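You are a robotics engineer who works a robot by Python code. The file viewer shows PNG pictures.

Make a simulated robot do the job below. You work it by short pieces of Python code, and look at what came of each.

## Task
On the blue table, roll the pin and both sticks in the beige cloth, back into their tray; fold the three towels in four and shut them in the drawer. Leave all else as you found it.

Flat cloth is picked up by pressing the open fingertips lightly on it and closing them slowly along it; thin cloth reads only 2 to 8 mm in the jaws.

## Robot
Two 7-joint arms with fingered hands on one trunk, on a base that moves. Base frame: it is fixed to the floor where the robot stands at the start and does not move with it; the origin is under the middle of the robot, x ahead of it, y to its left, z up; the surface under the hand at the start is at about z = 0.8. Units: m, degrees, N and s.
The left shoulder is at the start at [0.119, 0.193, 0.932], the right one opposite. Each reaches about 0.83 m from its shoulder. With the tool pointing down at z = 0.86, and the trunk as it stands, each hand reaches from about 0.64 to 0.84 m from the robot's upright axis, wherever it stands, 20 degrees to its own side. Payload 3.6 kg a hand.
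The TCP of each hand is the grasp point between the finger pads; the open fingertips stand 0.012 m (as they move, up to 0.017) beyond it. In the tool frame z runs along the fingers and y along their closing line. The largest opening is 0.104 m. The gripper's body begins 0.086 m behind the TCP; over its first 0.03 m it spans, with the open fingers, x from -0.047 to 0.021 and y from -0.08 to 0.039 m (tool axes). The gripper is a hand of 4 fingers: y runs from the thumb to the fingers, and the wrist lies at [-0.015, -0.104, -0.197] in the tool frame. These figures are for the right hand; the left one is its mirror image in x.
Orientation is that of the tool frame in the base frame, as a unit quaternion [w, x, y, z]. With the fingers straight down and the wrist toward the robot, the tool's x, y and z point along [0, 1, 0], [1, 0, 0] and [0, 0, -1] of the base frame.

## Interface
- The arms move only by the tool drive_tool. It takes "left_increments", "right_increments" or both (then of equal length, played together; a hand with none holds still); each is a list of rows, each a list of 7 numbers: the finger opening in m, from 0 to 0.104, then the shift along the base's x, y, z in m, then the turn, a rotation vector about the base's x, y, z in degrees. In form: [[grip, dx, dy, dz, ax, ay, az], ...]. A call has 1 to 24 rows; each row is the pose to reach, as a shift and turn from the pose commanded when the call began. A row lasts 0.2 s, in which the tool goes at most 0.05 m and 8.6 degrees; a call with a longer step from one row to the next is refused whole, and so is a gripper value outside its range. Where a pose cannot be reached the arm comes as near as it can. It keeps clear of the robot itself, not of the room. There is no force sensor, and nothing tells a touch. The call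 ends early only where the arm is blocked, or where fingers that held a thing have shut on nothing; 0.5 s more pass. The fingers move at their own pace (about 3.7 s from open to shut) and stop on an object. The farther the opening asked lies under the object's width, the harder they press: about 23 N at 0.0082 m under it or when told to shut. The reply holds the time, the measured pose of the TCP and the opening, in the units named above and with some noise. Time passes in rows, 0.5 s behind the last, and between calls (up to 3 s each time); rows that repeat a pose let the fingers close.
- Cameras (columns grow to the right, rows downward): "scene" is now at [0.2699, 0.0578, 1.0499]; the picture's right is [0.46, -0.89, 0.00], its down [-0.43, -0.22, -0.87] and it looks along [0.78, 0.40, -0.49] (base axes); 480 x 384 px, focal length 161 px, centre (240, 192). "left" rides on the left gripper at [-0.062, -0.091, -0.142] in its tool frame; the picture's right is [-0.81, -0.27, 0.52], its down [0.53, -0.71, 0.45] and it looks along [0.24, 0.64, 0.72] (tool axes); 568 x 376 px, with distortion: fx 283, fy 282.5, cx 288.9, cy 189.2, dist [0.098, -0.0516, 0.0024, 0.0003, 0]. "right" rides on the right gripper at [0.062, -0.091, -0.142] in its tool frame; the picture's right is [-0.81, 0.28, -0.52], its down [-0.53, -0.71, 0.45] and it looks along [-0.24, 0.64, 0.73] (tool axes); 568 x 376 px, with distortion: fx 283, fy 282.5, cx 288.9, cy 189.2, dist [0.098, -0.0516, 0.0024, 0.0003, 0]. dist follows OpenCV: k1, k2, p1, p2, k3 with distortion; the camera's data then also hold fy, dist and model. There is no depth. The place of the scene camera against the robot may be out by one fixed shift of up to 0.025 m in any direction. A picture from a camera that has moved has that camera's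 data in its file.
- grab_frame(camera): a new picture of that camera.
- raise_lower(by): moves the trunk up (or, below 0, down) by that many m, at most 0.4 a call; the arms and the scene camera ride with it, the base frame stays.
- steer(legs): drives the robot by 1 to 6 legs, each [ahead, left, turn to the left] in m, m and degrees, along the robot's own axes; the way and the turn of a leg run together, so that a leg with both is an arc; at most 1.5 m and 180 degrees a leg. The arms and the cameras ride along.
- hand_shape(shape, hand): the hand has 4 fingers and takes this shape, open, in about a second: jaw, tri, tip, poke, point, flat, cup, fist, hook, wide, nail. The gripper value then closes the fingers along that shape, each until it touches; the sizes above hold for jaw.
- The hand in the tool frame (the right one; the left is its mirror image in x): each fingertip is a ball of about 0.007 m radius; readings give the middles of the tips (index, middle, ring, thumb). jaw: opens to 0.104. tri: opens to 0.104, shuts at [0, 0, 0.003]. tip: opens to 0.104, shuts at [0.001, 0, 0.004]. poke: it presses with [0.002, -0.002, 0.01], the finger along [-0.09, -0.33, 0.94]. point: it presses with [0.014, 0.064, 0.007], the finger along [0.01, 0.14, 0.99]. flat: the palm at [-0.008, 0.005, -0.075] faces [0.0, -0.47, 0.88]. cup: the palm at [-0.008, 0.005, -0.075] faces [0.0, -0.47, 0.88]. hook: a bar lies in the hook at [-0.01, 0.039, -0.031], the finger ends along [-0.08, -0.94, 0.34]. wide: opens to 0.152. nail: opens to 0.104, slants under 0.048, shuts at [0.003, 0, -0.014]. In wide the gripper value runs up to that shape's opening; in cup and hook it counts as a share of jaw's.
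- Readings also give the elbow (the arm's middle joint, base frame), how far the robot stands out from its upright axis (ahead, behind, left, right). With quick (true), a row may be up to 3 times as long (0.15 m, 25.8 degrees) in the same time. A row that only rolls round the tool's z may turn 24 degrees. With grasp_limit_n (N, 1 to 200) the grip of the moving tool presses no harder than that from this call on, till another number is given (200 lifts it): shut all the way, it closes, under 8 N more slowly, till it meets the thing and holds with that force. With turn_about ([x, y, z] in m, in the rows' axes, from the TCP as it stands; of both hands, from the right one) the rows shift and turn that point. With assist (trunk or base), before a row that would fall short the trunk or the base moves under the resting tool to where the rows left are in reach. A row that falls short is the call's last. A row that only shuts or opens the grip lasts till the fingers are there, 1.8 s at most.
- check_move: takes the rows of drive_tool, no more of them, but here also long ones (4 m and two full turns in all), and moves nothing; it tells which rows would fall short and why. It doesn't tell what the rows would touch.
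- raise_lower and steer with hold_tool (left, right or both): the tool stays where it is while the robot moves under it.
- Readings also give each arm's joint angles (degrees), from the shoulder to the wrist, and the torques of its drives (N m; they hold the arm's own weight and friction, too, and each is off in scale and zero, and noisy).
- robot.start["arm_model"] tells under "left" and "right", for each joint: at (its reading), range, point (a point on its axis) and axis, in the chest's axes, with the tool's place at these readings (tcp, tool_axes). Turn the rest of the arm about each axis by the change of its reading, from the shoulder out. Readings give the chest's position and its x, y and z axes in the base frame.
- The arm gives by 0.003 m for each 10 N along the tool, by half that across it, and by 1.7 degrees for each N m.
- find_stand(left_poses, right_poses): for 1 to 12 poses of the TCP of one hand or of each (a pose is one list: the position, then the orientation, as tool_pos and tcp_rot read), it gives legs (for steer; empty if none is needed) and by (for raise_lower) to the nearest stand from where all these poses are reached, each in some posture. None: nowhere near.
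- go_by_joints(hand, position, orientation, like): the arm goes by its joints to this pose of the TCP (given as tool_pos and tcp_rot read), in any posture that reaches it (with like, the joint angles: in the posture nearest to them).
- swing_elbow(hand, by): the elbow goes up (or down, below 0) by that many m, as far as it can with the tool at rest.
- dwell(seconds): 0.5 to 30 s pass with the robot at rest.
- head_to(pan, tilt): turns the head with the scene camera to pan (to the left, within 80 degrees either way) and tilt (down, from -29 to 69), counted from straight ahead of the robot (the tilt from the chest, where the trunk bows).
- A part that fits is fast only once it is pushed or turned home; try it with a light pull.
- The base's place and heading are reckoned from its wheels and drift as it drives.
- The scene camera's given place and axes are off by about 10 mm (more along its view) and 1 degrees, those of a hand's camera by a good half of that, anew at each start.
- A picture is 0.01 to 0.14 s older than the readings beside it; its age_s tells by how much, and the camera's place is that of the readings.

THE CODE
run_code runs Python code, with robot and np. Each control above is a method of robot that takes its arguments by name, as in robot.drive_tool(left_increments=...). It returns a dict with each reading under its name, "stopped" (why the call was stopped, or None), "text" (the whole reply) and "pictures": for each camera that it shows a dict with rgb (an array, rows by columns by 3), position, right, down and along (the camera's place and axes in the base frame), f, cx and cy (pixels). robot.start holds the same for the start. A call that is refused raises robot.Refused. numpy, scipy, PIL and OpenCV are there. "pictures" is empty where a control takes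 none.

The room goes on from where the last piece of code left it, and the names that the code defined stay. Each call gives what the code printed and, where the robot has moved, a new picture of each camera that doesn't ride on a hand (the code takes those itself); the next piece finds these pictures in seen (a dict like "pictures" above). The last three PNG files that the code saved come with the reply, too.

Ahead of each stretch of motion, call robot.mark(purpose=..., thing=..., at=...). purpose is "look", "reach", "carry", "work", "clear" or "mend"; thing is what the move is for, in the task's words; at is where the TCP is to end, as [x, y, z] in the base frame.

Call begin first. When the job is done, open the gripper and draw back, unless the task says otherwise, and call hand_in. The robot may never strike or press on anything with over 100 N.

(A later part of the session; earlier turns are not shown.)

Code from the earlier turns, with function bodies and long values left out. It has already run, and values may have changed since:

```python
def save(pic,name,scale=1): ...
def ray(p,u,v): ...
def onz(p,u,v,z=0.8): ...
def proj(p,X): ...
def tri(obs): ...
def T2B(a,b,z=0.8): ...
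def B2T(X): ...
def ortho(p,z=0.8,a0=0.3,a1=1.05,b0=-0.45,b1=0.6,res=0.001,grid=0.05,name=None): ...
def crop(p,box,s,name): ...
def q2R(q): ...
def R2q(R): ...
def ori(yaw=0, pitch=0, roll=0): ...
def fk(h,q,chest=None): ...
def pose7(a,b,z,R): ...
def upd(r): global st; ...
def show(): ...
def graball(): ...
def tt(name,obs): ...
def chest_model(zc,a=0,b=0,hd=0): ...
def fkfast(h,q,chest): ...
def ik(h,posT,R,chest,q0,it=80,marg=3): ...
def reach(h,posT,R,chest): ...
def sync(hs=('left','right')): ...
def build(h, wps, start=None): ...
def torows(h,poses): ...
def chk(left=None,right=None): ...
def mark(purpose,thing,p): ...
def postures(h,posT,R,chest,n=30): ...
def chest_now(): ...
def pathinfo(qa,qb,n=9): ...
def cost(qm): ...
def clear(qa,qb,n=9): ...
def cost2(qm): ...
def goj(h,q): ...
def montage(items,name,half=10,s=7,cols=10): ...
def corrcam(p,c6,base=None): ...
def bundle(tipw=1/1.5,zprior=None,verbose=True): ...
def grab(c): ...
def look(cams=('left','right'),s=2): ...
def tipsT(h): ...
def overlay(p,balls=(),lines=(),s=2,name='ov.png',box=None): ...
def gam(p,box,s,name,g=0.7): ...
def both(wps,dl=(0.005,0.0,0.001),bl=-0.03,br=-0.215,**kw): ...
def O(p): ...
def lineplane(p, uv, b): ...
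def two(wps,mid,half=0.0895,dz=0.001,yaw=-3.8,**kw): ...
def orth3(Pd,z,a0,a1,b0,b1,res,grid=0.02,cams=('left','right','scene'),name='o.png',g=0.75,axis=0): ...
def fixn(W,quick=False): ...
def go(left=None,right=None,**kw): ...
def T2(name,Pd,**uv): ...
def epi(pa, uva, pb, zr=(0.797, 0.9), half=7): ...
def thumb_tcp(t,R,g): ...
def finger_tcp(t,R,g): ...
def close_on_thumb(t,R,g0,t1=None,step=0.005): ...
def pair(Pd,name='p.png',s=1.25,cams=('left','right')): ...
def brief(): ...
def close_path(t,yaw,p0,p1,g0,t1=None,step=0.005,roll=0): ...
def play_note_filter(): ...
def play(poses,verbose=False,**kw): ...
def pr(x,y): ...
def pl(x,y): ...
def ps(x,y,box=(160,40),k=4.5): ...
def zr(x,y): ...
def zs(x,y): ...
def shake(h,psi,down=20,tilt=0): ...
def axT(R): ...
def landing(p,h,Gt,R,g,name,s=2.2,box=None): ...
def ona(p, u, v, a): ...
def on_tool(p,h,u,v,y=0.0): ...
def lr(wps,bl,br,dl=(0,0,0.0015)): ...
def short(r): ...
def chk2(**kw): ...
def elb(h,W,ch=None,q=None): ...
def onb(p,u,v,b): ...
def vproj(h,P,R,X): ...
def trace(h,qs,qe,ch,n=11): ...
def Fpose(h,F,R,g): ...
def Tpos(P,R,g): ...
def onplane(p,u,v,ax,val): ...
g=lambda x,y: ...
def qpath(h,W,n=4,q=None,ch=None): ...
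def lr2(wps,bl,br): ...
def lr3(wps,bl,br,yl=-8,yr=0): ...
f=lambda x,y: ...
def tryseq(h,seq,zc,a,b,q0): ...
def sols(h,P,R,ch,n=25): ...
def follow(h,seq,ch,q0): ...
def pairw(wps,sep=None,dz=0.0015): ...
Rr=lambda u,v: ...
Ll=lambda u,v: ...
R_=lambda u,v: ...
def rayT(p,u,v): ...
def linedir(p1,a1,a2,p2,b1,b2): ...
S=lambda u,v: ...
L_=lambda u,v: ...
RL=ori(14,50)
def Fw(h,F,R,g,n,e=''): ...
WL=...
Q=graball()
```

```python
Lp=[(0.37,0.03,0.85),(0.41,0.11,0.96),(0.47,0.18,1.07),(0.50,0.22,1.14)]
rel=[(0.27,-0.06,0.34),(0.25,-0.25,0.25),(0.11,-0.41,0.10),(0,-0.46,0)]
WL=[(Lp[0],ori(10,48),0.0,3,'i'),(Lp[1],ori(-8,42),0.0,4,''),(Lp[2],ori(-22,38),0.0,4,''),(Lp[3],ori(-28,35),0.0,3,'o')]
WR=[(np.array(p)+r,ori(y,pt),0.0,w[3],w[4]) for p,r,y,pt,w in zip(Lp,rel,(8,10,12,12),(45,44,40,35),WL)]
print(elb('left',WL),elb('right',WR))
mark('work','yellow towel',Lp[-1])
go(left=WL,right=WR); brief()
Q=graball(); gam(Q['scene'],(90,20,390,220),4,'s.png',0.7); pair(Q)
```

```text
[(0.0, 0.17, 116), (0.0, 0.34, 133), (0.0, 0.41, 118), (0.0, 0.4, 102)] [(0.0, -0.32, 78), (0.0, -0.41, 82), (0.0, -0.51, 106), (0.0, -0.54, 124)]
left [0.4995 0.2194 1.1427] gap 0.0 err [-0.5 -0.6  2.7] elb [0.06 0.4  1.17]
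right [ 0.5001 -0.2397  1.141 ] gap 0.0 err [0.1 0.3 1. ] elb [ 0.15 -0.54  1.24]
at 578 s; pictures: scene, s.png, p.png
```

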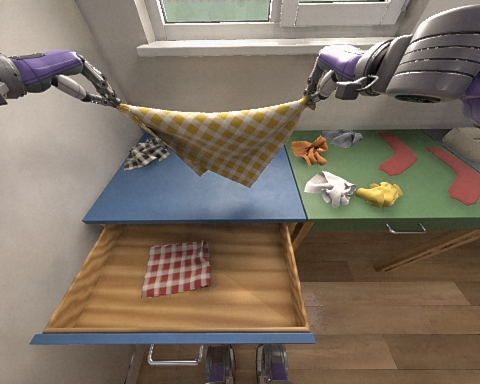

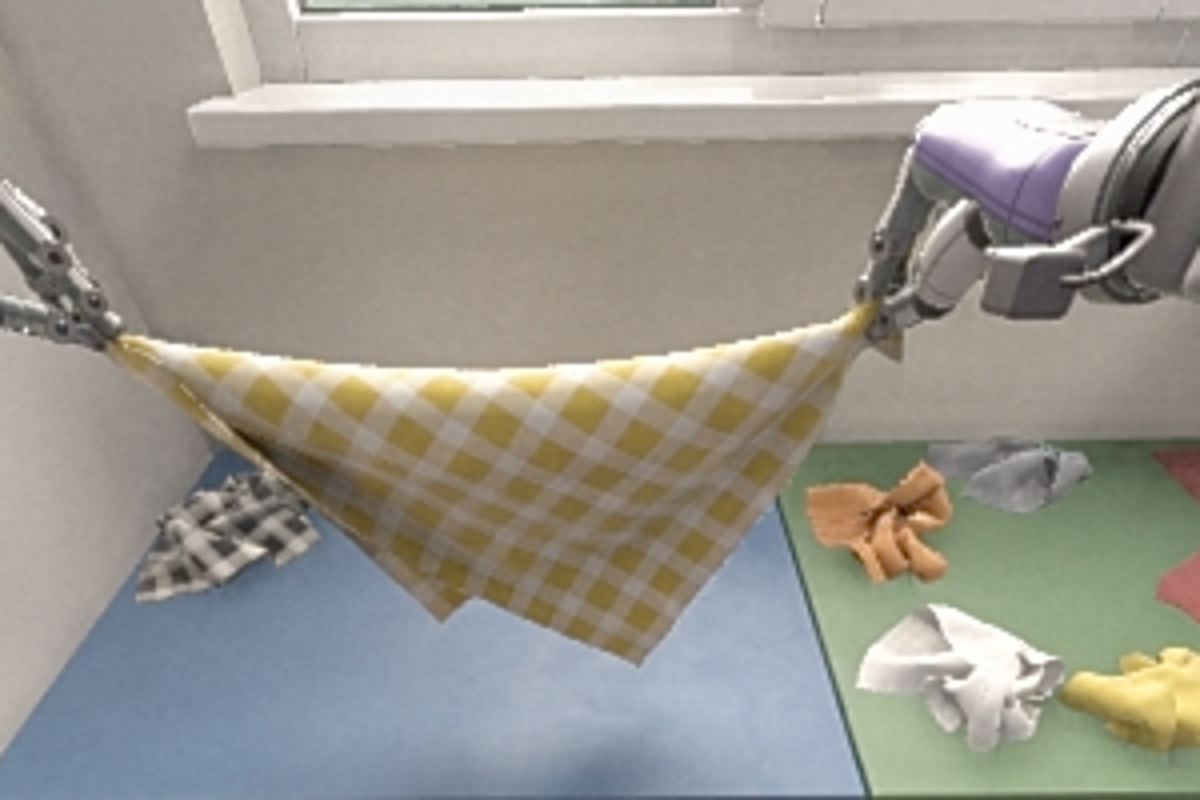

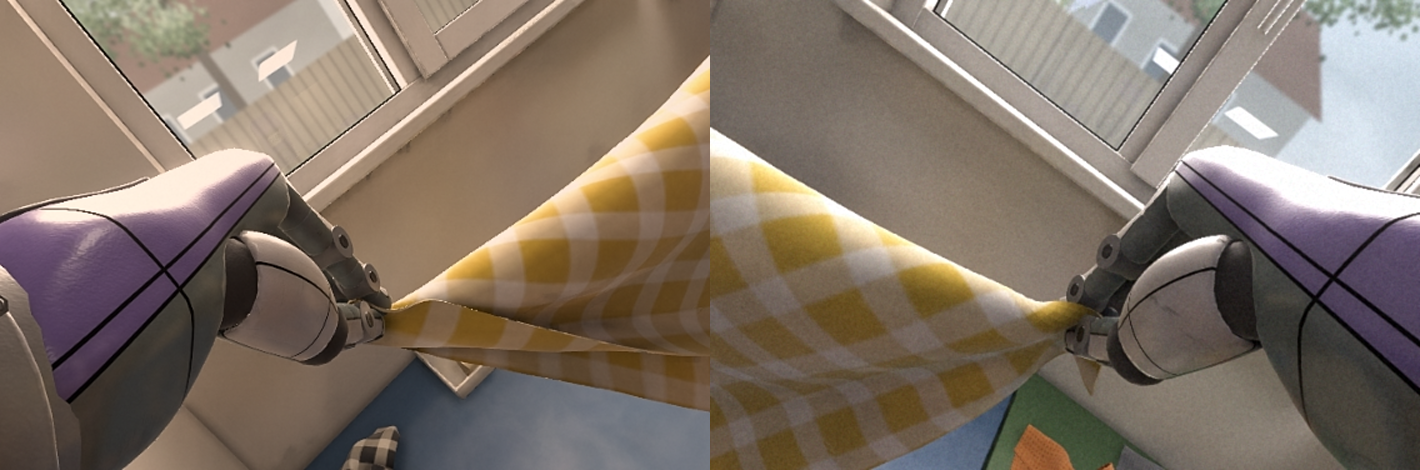

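```python
print([ona(Q['scene'],90+640/4,20+665/4,a).round(3) for a in (0.46,0.48,0.5)],[ona(Q['scene'],90+443/4,20+623/4,a).round(3) for a in (0.5,0.53)])
mark('work','yellow towel',(0.5,0.22,1.14))
upd(robot.swing_elbow(hand='left',by=-0.15)); show()
WL=[((0.44,0.225,1.11),ori(-26,28),0.0,3,'i'),((0.41,0.23,1.06),ori(-25,22),0.0,3,'o')]
WR=[((0.39,-0.235,1.11),ori(22,20),0.0,3,'i'),((0.335,-0.235,1.05),ori(30,8),0.0,3,'o')]
print(elb('left',WL),elb('right',WR)); print(chk2(left=WL,right=WR))
```

```text
[array([ 0.46 , -0.112,  0.88 ]), array([ 0.48 , -0.114,  0.858]), array([ 0.5  , -0.116,  0.836])] [array([0.5  , 0.06 , 0.896]), array([0.53 , 0.07 , 0.867])]
left pos [0.4995 0.2203 1.1421] ypr [-27.9  34.9   0.1] gap 0.0 elbow [0.1409 0.2973 1.028 ] q [60.5, 37.1, 12.0, 102.4, 66.8, -76.2, -18.8]
right pos [ 0.4997 -0.2394  1.1413] ypr [12.1 34.7 -0.1] gap 0.0 elbow [ 0.1534 -0.5394  1.243 ] q [126.5, 61.0, -97.2, 124.1, 29.3, -53.2, 76.3]
robot [-0.0828 -0.0924] 0.6 chest [-0.0419 -0.0895  1.2176] bow 24.4 travel [-0.44, 0.096] out [0.62, 0.26, 0.49, 0.52] head [0.0, 50.0] t 579.6 stopped None
[(0.0, 0.31, 114), (0.0, 0.31, 118)] [(0.0, -0.57, 137), (0.002, -0.57, 141)]
every row is in reach
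at 580 s; pictures: scene
```

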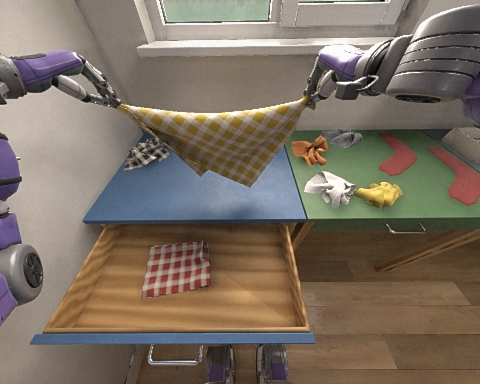

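```python
show()
WL=[((0.425,0.228,1.115),ori(-26,24),0.0,4,'i'),((0.41,0.23,1.06),ori(-25,22),0.0,3,'o')]
WR=[((0.355,-0.24,1.105),ori(30,8),0.0,4,'i'),((0.335,-0.238,1.05),ori(30,8),0.0,3,'o')]
print(elb('left',WL),elb('right',WR)); c=chk2(left=WL,right=WR); print(c)
if c.startswith('every'):
    mark('carry','yellow towel corner',(0.335,-0.238,1.05))
    go(left=WL,right=WR); brief()
    Q=graball(); gam(Q['scene'],(60,60,420,300),3.5,'s.png',0.7); pair(Q)
```

```text
left pos [0.4995 0.2203 1.1421] ypr [-27.9  34.9   0.1] gap 0.0 elbow [0.1409 0.2973 1.028 ] q [60.5, 37.1, 12.0, 102.4, 66.8, -76.2, -18.8]
right pos [ 0.4997 -0.2394  1.1413] ypr [12.1 34.7 -0.1] gap 0.0 elbow [ 0.1534 -0.5394  1.243 ] q [126.5, 61.0, -97.2, 124.1, 29.3, -53.2, 76.3]
robot [-0.0828 -0.0924] 0.6 chest [-0.0419 -0.0895  1.2176] bow 24.4 travel [-0.44, 0.096] out [0.62, 0.26, 0.49, 0.52] head [0.0, 50.0] t 579.6 stopped None
[(0.0, 0.32, 115), (0.0, 0.31, 118)] [(0.0, -0.57, 135), (0.001, -0.57, 141)]
every row is in reach
left [0.4097 0.2295 1.0622] gap 0.0 err [-0.3 -0.5  2.2] elb [0.06 0.31 1.  ]
right [ 0.3344 -0.2377  1.0508] gap 0.0 err [-0.6  0.3  0.8] elb [ 0.09 -0.57  1.24]
at 583 s; pictures: scene, s.png, p.png
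```

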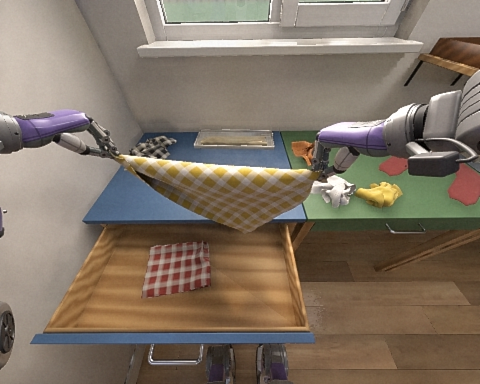

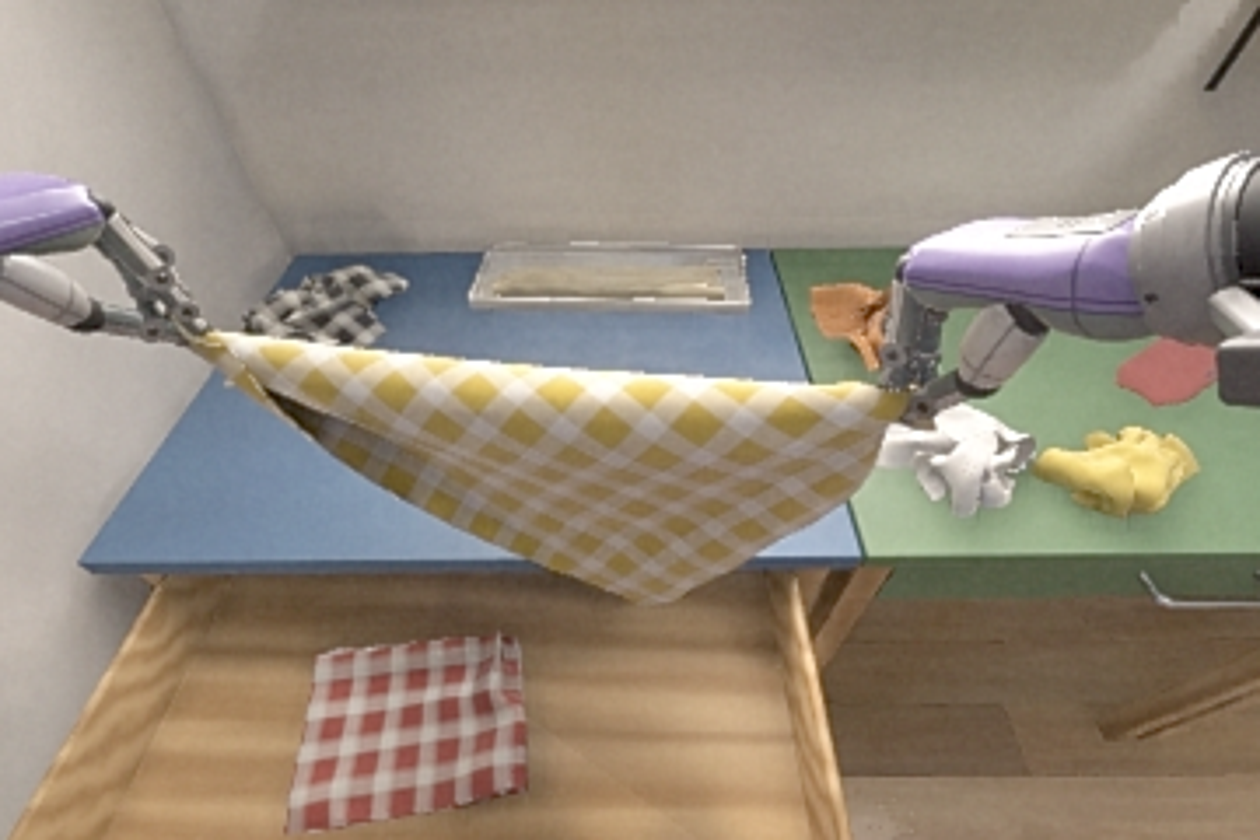

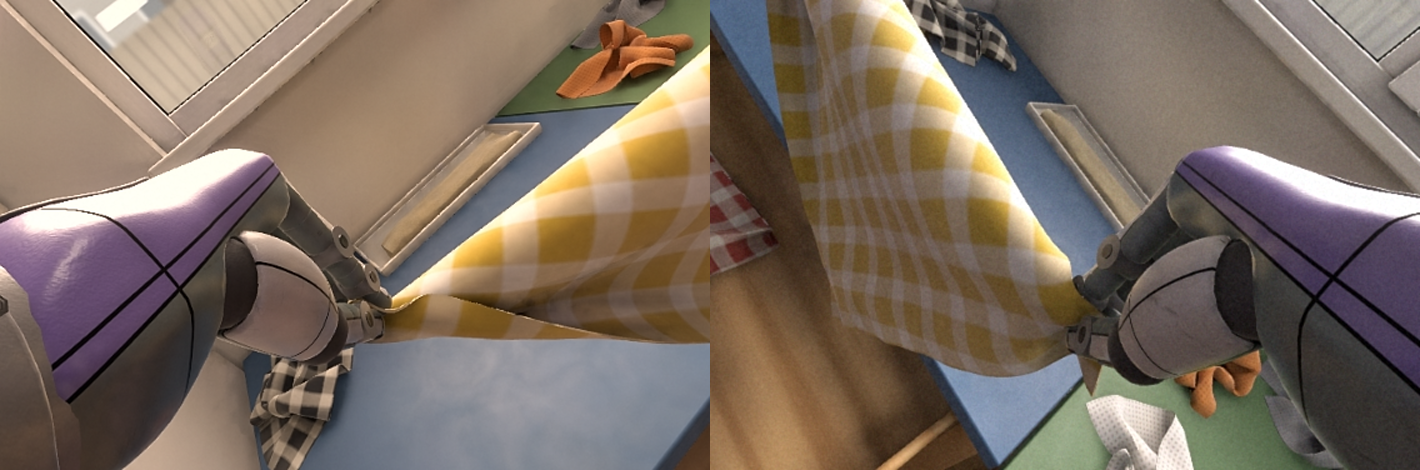

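```python
WL=[((0.46,0.232,1.05),ori(-22,28),0.0,3,'i'),((0.52,0.234,1.0),ori(-20,35),0.0,3,''),((0.555,0.236,0.94),ori(-18,40),0.0,3,''),((0.57,0.236,0.885),ori(-18,42),0.0,3,'o')]
WR=[((0.42,-0.238,1.03),ori(24,20),0.0,3,'i'),((0.50,-0.237,0.98),ori(18,32),0.0,3,''),((0.555,-0.236,0.91),ori(14,40),0.0,3,''),((0.578,-0.235,0.845),ori(12,42),0.0,3,'o')]
print(elb('left',WL),elb('right',WR))
mark('carry','yellow towel corner',(0.578,-0.235,0.845))
go(left=WL,right=WR); brief()
Q=graball(); gam(Q['scene'],(100,100,340,260),5,'s.png',0.7); pair(Q)
```

```text
[(0.0, 0.29, 111), (0.0, 0.26, 98), (0.0, 0.23, 85), (0.0, 0.22, 73)] [(0.0, -0.56, 131), (0.0, -0.54, 116), (0.0, -0.5, 98), (0.0, -0.46, 81)]
left [0.5696 0.2355 0.8869] gap 0.0 err [-0.4 -0.5  1.9] elb [0.1  0.22 0.95]
right [ 0.5777 -0.2344  0.8457] gap 0.0 err [-0.3  0.6  0.7] elb [ 0.18 -0.46  1.06]
at 586 s; pictures: scene, s.png, p.png
```

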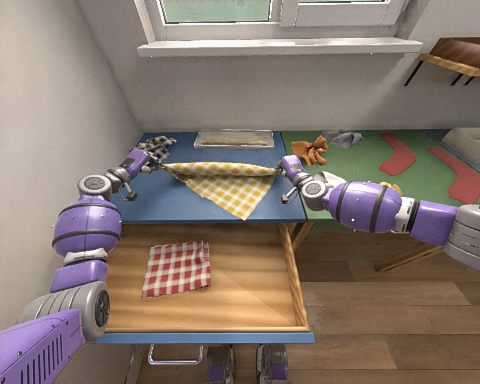

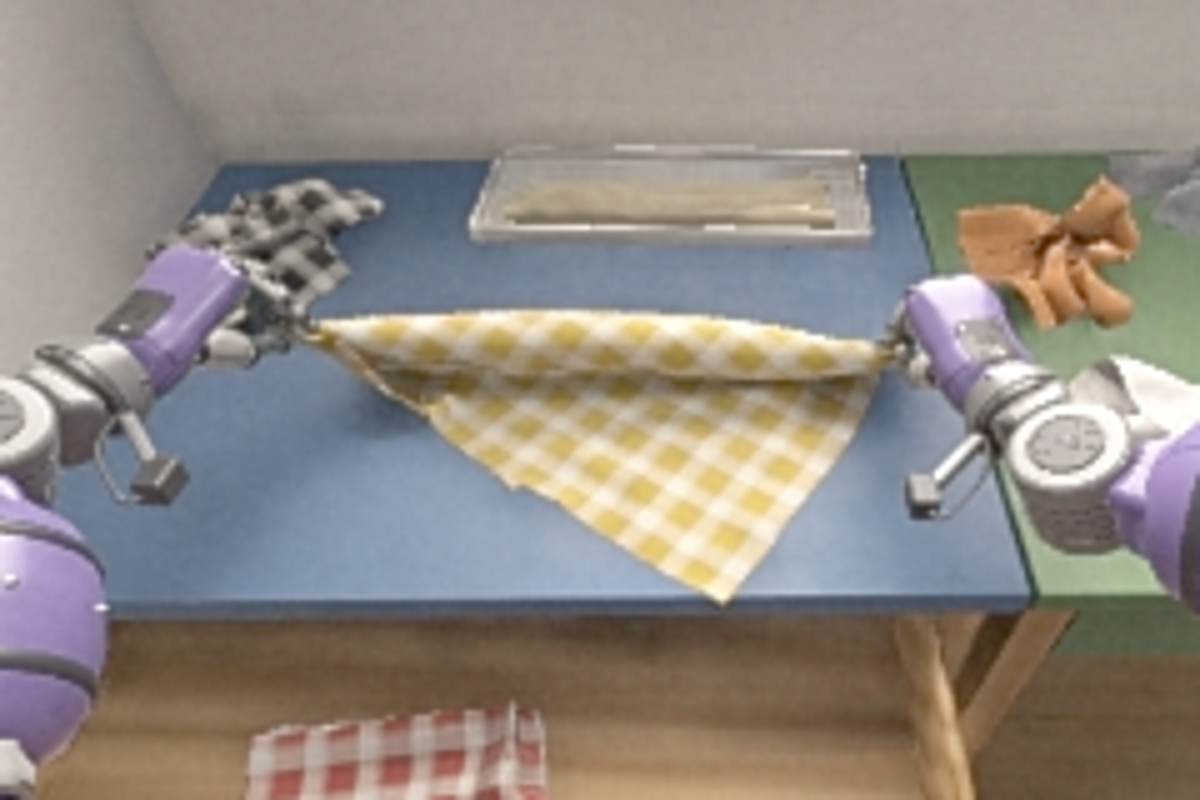

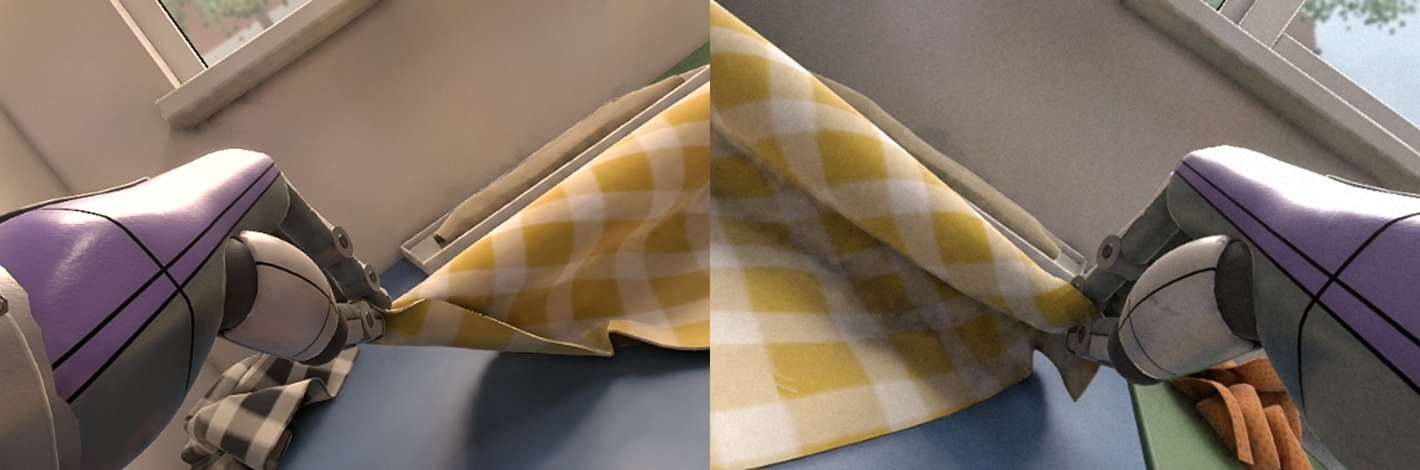

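```python
S=lambda u,v:(Q['scene'],100+u/5,100+v/5)
for nm,pt in dict(C=S(723,603),short=S(800,505),long=S(600,530)).items(): print(nm,B2T(onz(*pt,0.803)).round(3))
mark('clear','yellow towel',(0.50,-0.235,0.87))
WR=[((0.578,-0.235,0.845),ori(12,42),0.035,5,''),((0.555,-0.25,0.85),ori(12,42),0.04,2,'i'),((0.50,-0.235,0.875),ori(8,44),0.04,2,'o')]
go(right=WR); brief()
Q=graball(); gam(Q['scene'],(100,100,340,260),5,'s.png',0.7); gam(Q['right'],(0,0,568,376),2,'r.png',0.7)
```

```text
C [ 0.371 -0.091  0.803]
short [ 0.454 -0.152  0.803]
long [ 0.434 -0.002  0.803]
left [0.5695 0.2355 0.8868] gap 0.0 err [-0.5 -0.5  1.8] elb [0.1  0.22 0.95]
right [ 0.4994 -0.2351  0.8758] gap 0.0394 err [-0.6 -0.1  0.8] elb [ 0.15 -0.5   1.06]
at 589 s; pictures: scene, s.png, r.png
```

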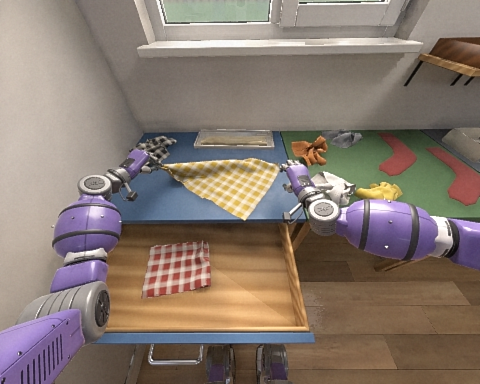

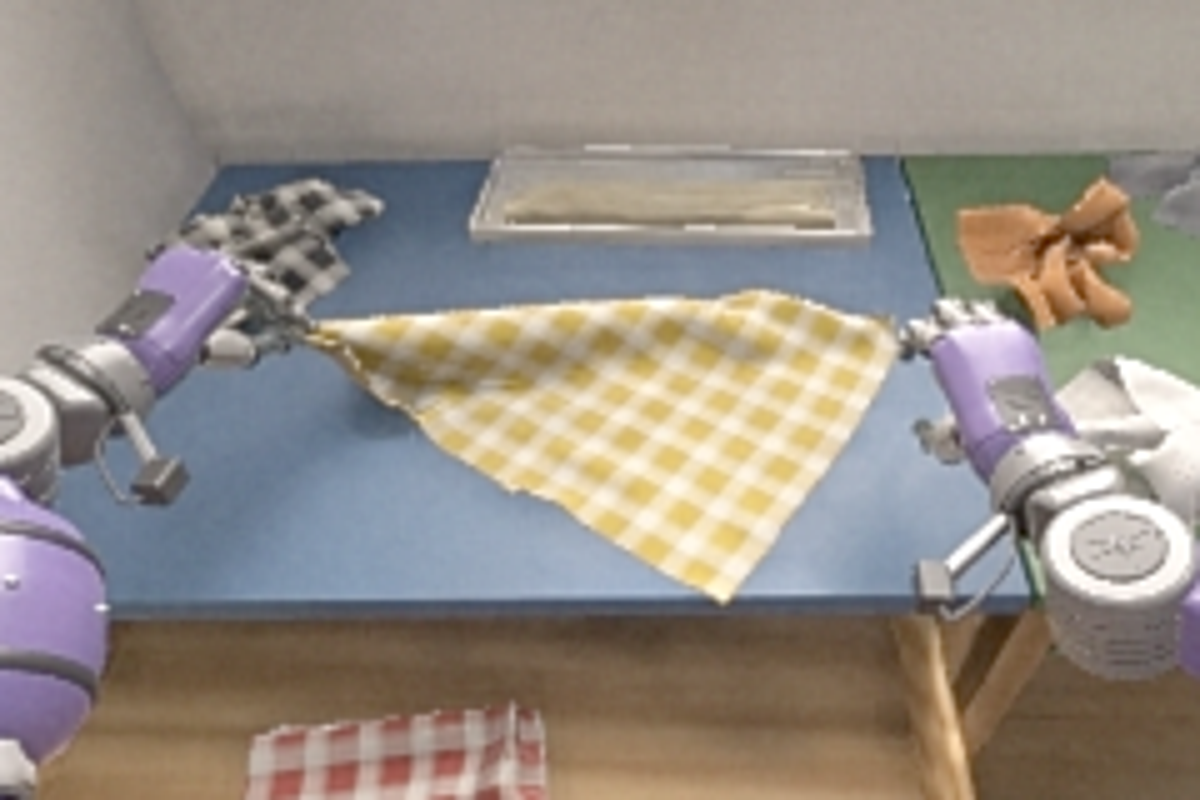

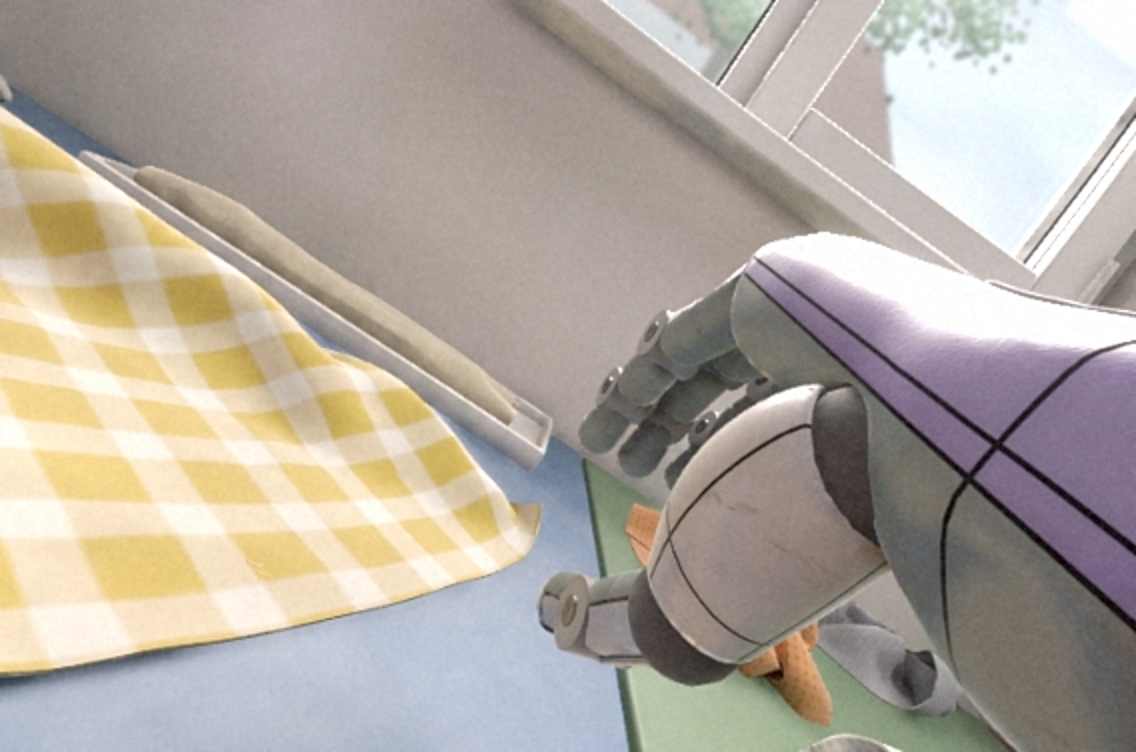

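```python
RR=ori(-8,50)
WR=[Fw('right',(0.42,-0.115,0.895),ori(-4,48),0.056,4,'i'),Fw('right',(0.403,-0.083,0.865),RR,0.056,2,''),Fw('right',(0.408,-0.080,0.818),RR,0.056,3,''),Fw('right',(0.408,-0.080,0.807),RR,0.056,2,''),Fw('right',(0.380,-0.080,0.807),RR,0.024,6,'g'),Fw('right',(0.377,-0.080,0.807),RR,0.0,5,'g'),Fw('right',(0.377,-0.080,0.807),RR,0.0,2,'')]
print(elb('right',WR))
mark('reach','yellow towel corner',WR[-1][0])
go(right=WR,grasp_limit_n=14); brief(); print(tipsT('right').round(3))
Q=graball(); gam(Q['scene'],(100,100,340,260),5,'s.png',0.7); gam(Q['right'],(100,100,468,376),3,'r.png',0.7)
```

```text
[(0.0, -0.4, 112), (0.0, -0.35, 101), (0.0, -0.34, 89), (0.0, -0.33, 87), (0.0, -0.34, 92), (0.0, -0.34, 94), (0.0, -0.34, 94)]
left [0.5692 0.2355 0.8869] gap 0.0 err [-0.8 -0.5  1.9] elb [0.1  0.22 0.95]
right [ 0.368  -0.0841  0.8073] gap 0.0 err [-0.6  0.8  3.1] elb [ 0.13 -0.34  0.94]
[[ 0.374 -0.079  0.807]
 [ 0.372 -0.096  0.807]
 [ 0.365 -0.111  0.808]
 [ 0.368 -0.088  0.806]]
at 595 s; pictures: scene, s.png, r.png
```

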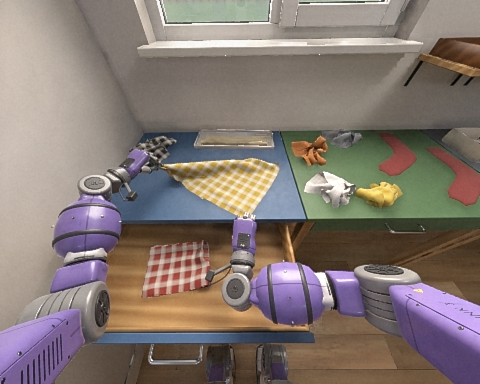

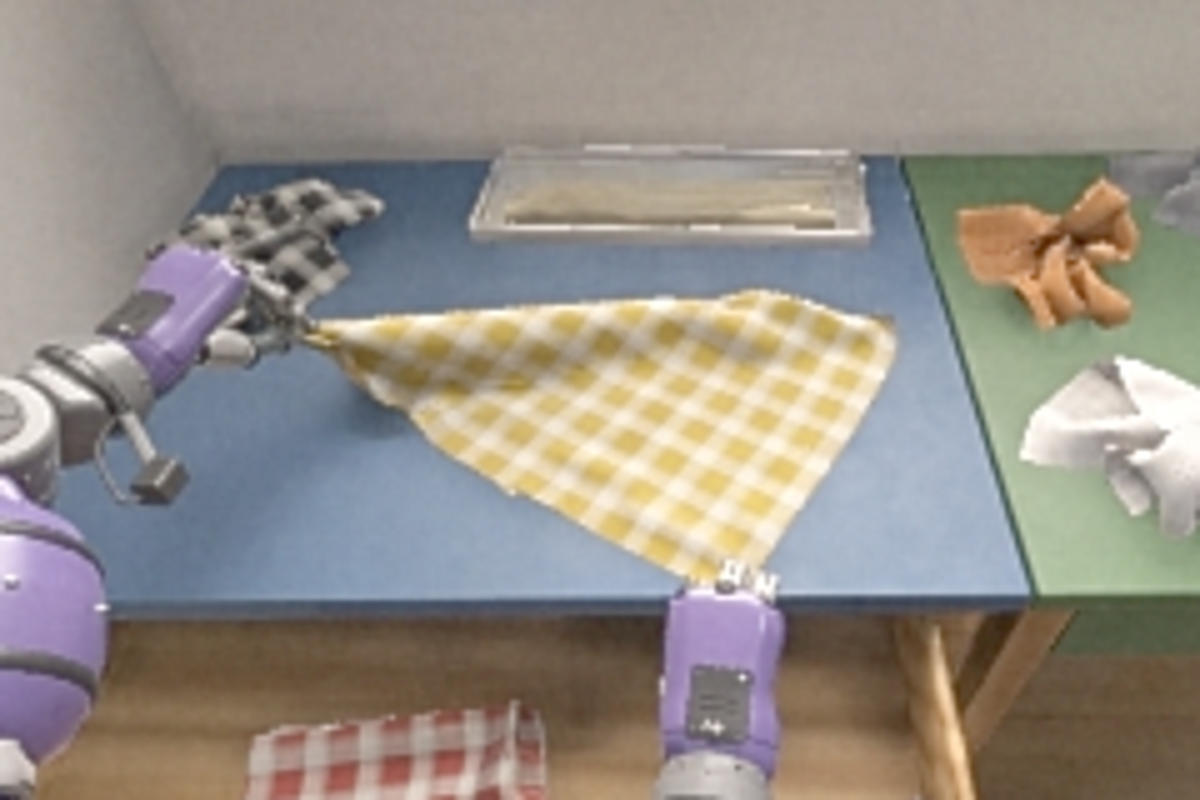

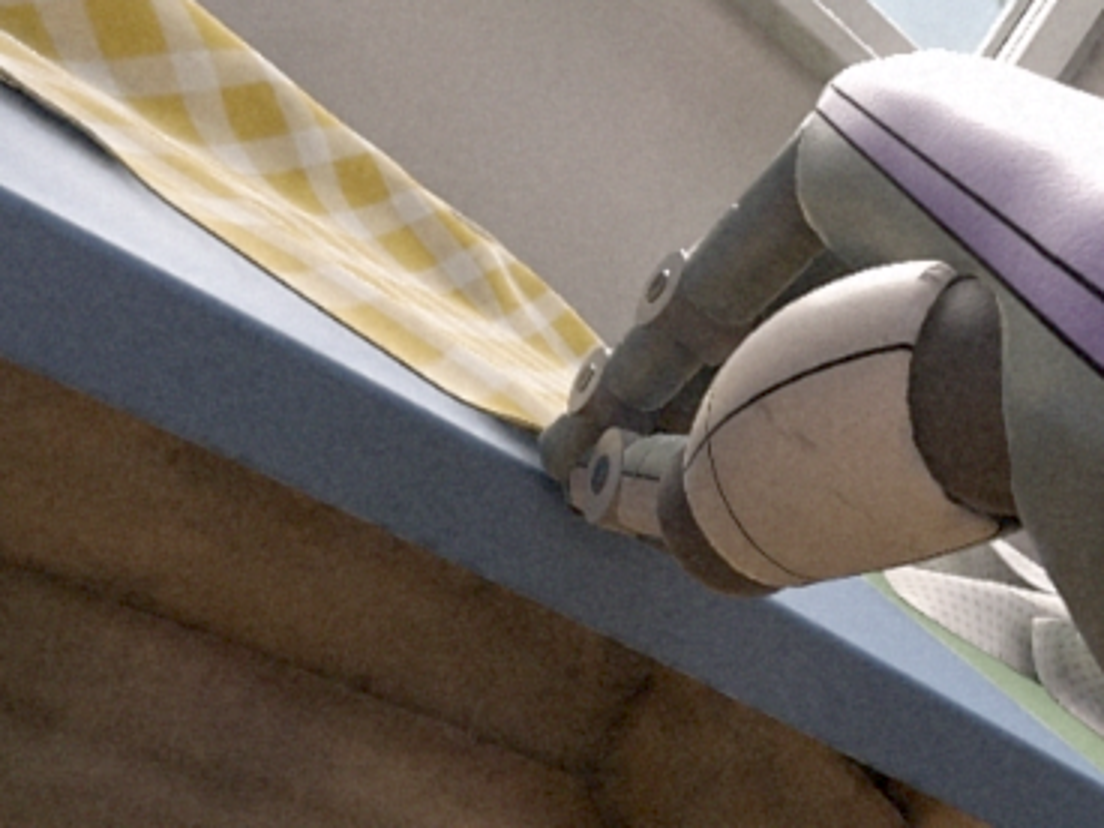

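```python
mark('mend','yellow towel corner',Fpose('right',(0.392,-0.080,0.825),RR,0.045))
WR=[Fw('right',(0.377,-0.080,0.812),RR,0.02,4,'g'),Fw('right',(0.392,-0.080,0.825),RR,0.045,4,'g')]
go(right=WR); brief(); print(tipsT('right').round(3))
Q=graball(); gam(Q['right'],(100,100,468,376),3,'r.png',0.7); gam(Q['scene'],(200,170,290,240),10,'s.png',0.7)
```

```text
left [0.5693 0.2354 0.887 ] gap 0.0 err [-0.7 -0.6  2. ] elb [0.1  0.22 0.95]
right [ 0.369  -0.083   0.8062] gap 0.041 err [-0.4 -0.1  1.2] elb [ 0.13 -0.34  0.94]
[[ 0.391 -0.08   0.825]
 [ 0.389 -0.097  0.826]
 [ 0.384 -0.112  0.829]
 [ 0.351 -0.081  0.781]]
at 597 s; pictures: scene, r.png, s.png
```

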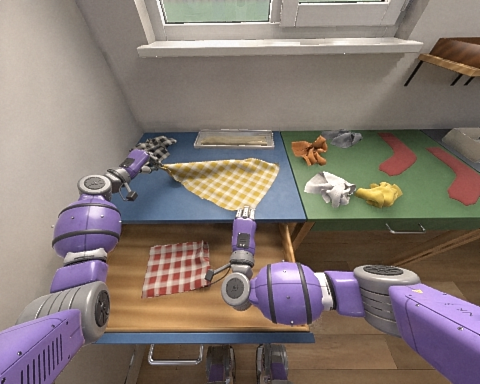

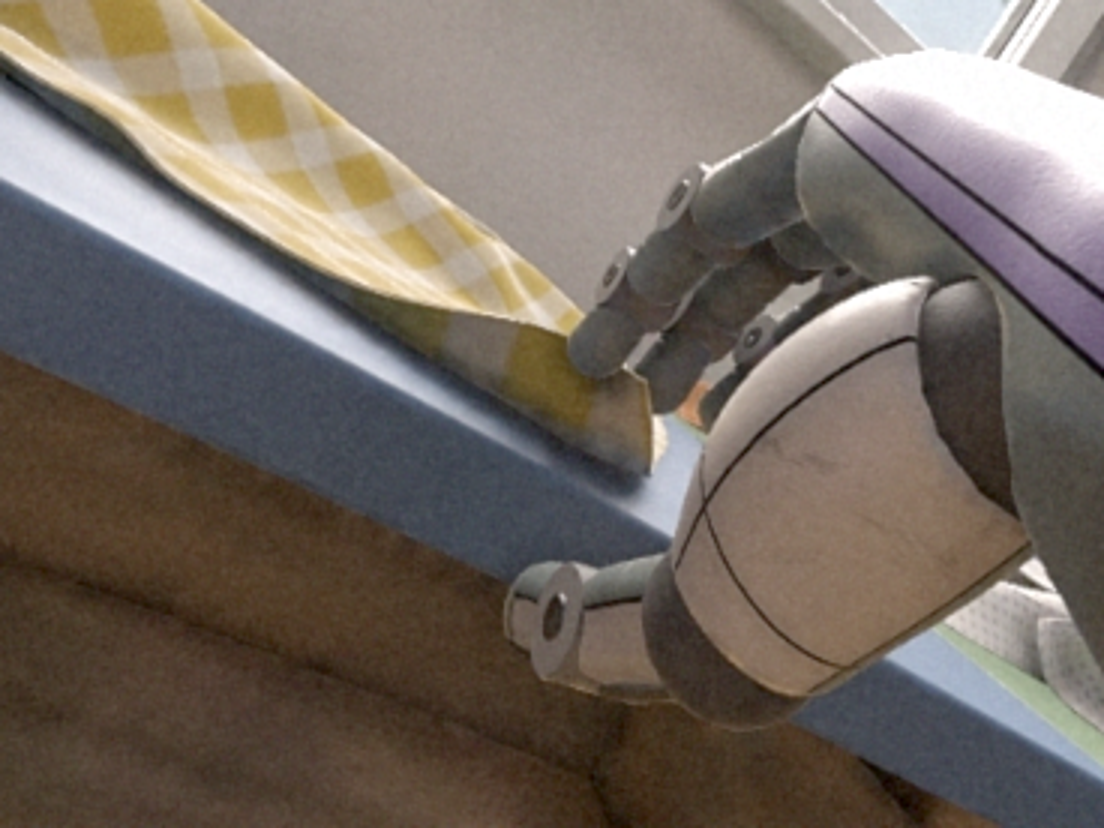

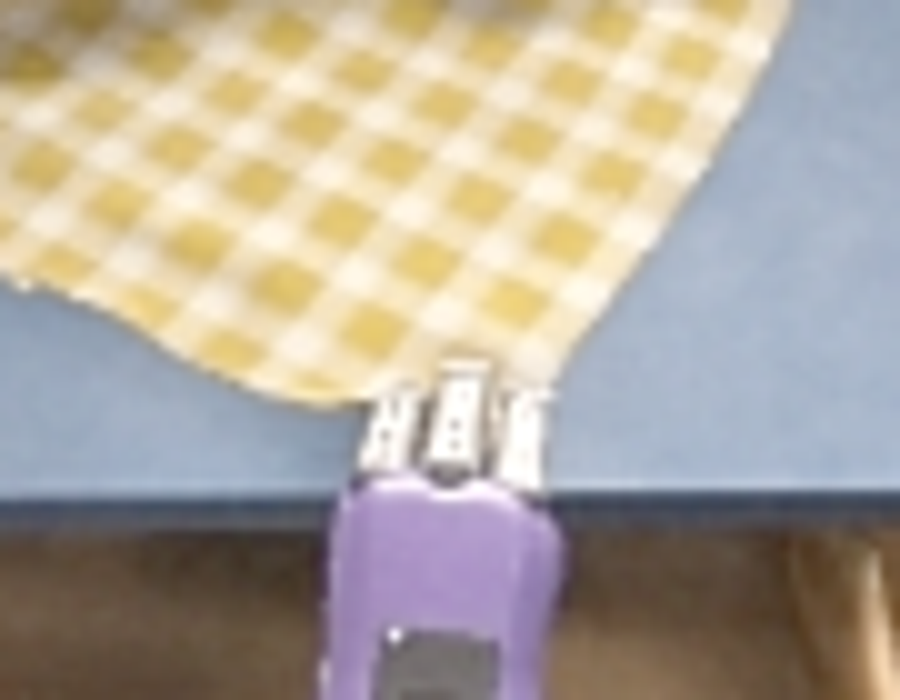

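```python
WR=[Fw('right',(0.372,-0.080,0.83),RR,0.055,2,'i'),Fw('right',(0.35,-0.080,0.83),RR,0.055,2,'o')]
go(right=WR); brief(); print(tipsT('right').round(3))
Q=graball(); gam(Q['right'],(100,100,468,376),3,'r.png',0.7); gam(Q['scene'],(200,170,290,240),10,'s.png',0.7)
```

```text
left [0.5694 0.2355 0.887 ] gap 0.0 err [-0.6 -0.5  2. ] elb [0.1  0.22 0.95]
right [ 0.3238 -0.0822  0.8077] gap 0.0528 err [-0.4  0.2  1.6] elb [ 0.11 -0.35  0.93]
[[ 0.349 -0.08   0.831]
 [ 0.347 -0.096  0.832]
 [ 0.342 -0.113  0.835]
 [ 0.304 -0.08   0.778]]
at 599 s; pictures: scene, r.png, s.png
```

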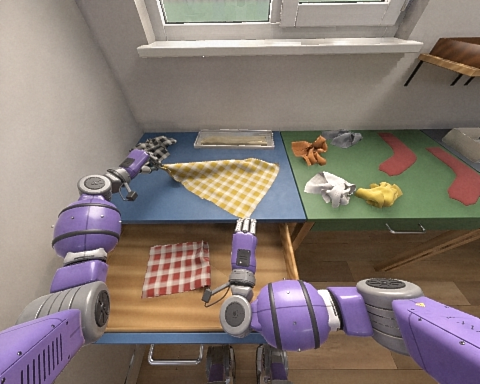

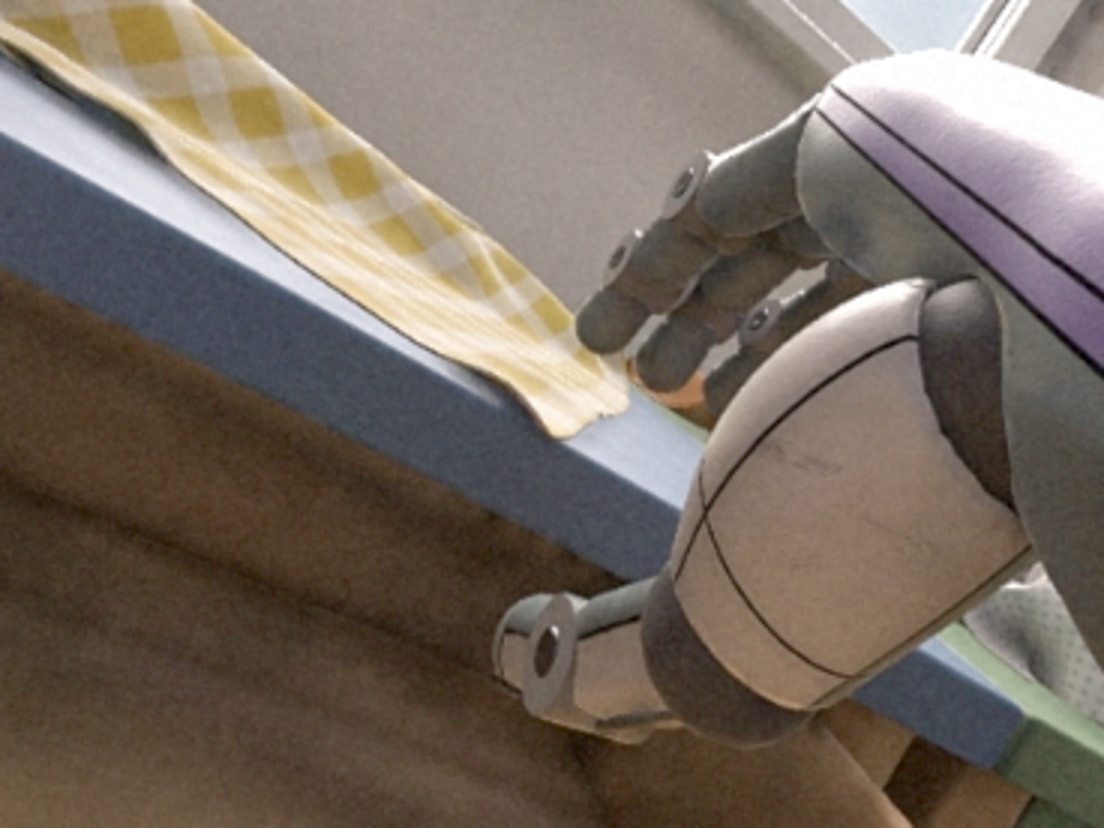

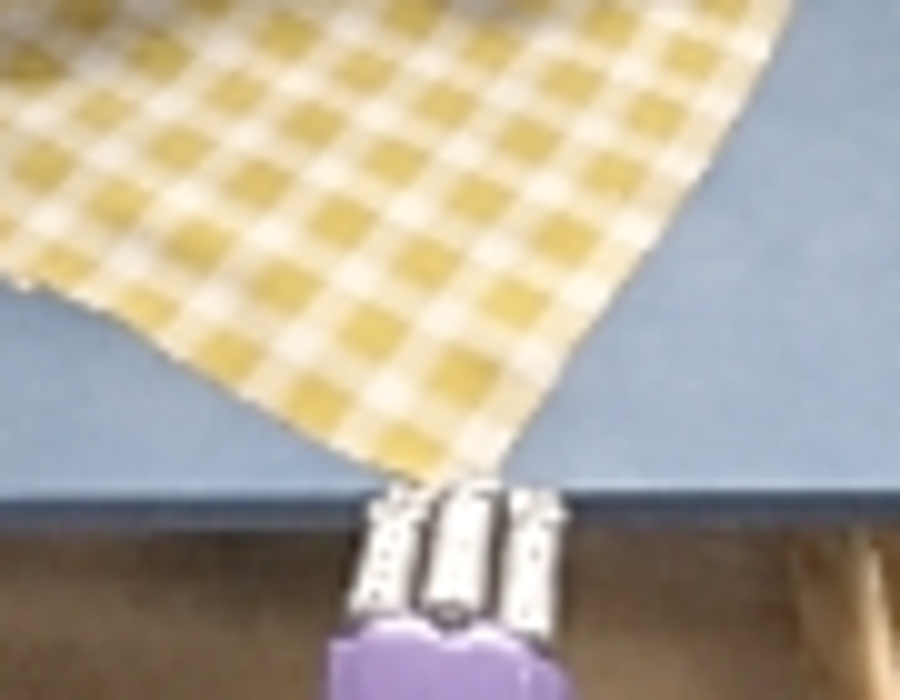

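```python
C=tt('C',[(Q['scene'],200+465/10,170+503/10),(Q['right'],100+562/3,100+438/3)])
print(B2T(onz(Q['scene'],246.5,220.3,0.802)).round(3))
bF=float(C[1])+0.011
mark('mend','yellow towel corner',Fpose('right',(0.378,bF,0.805),RR,0.03))
WR=[Fw('right',(0.404,bF,0.826),RR,0.056,3,'i'),Fw('right',(0.406,bF,0.812),RR,0.056,1,''),Fw('right',(0.406,bF,0.8045),RR,0.056,2,''),Fw('right',(0.381,bF,0.8048),RR,0.034,6,'g')]
go(right=WR); brief(); print(tipsT('right').round(4))
Q=graball(); gam(Q['right'],(100,100,468,376),3,'r.png',0.7); gam(Q['scene'],(200,170,290,240),10,'s.png',0.7)
```

```text
C [ 0.3727 -0.0983  0.8016] [0.0003 0.0003]
[ 0.373 -0.098  0.802]
left [0.5693 0.2354 0.8869] gap 0.0 err [-0.7 -0.6  1.9] elb [0.1  0.22 0.95]
right [ 0.362  -0.09    0.7904] gap 0.0346 err [0.1 0.7 1.4] elb [ 0.12 -0.35  0.94]
[[ 0.3804 -0.0869  0.8069]
 [ 0.3802 -0.1032  0.808 ]
 [ 0.3722 -0.1182  0.8067]
 [ 0.349  -0.0886  0.7722]]
at 602 s; pictures: scene, r.png, s.png
```

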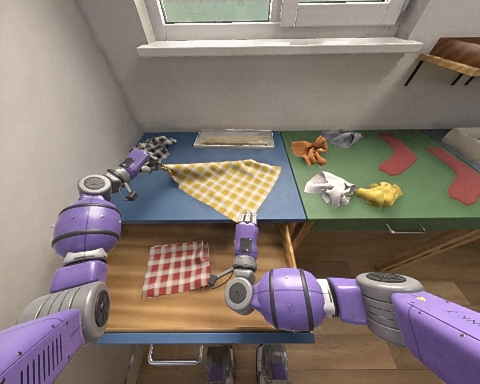

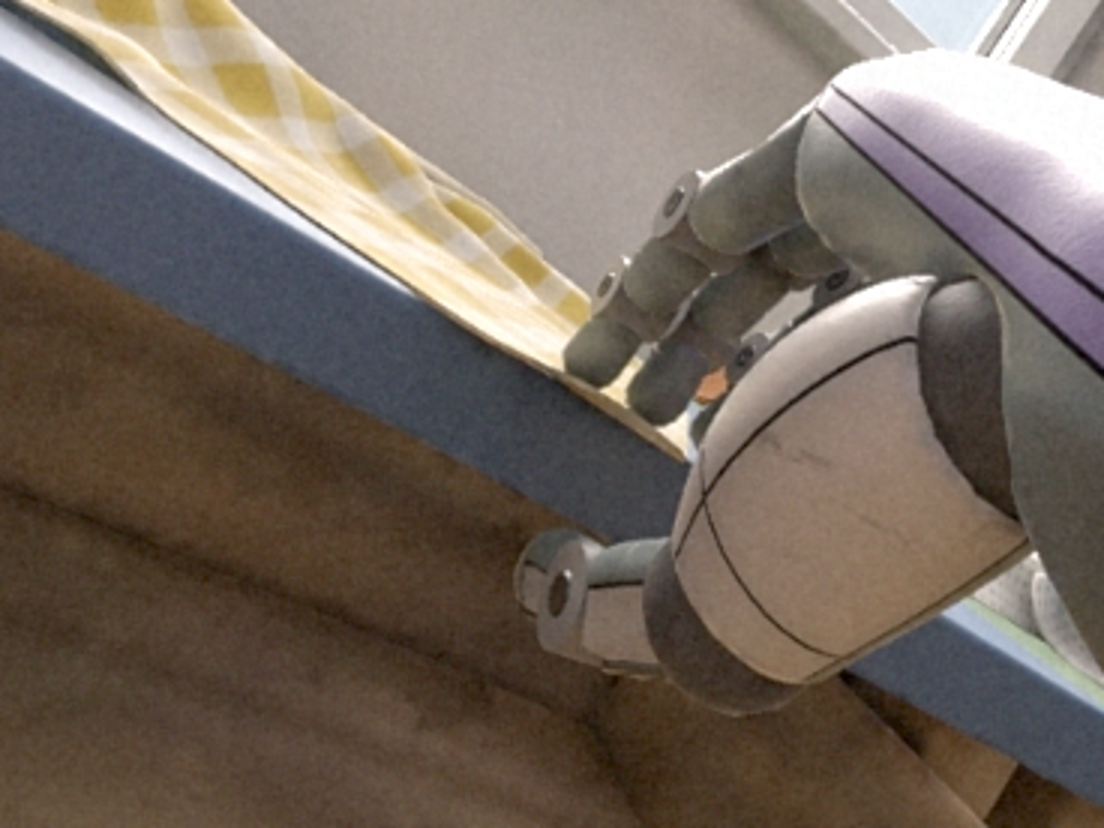

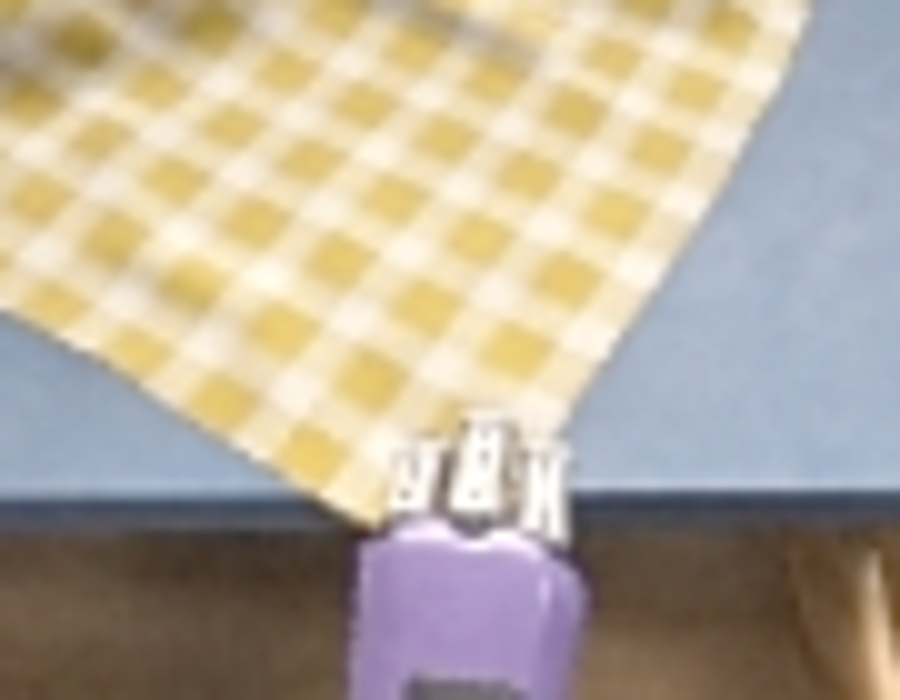

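```python
WR=[Fw('right',(0.377,bF,0.805),RR,0.012,4,'g'),Fw('right',(0.376,bF,0.8055),RR,0.0,3,'g'),Fw('right',(0.376,bF,0.8055),RR,0.0,2,''),((0.375,-0.10,0.86),ori(-4,48),0.0,3,'io')]
WL=[((0.56,0.23,0.887),None,0.0,4,'io'),(None,None,0.0,3,''),(None,None,0.0,2,''),((0.55,0.225,0.91),ori(-18,42),0.0,3,'io')]
go(left=WL,right=WR,grasp_limit_n=14); brief(); print(tipsT('right').round(4))
Q=graball(); gam(Q['right'],(100,100,468,376),3,'r.png',0.7); gam(Q['scene'],(100,100,340,260),5,'s.png',0.7)
```

```text
left [0.5492 0.2246 0.9123] gap 0.0 err [-0.8 -0.4  2.3] elb [0.08 0.22 0.94]
right [ 0.375  -0.0999  0.8614] gap 0.0 err [0.  0.1 1.4] elb [ 0.14 -0.39  0.96]
[[ 0.3836 -0.0994  0.8631]
 [ 0.3779 -0.1112  0.8605]
 [ 0.3731 -0.1265  0.8616]
 [ 0.3724 -0.1019  0.8536]]
at 605 s; pictures: scene, r.png, s.png
```

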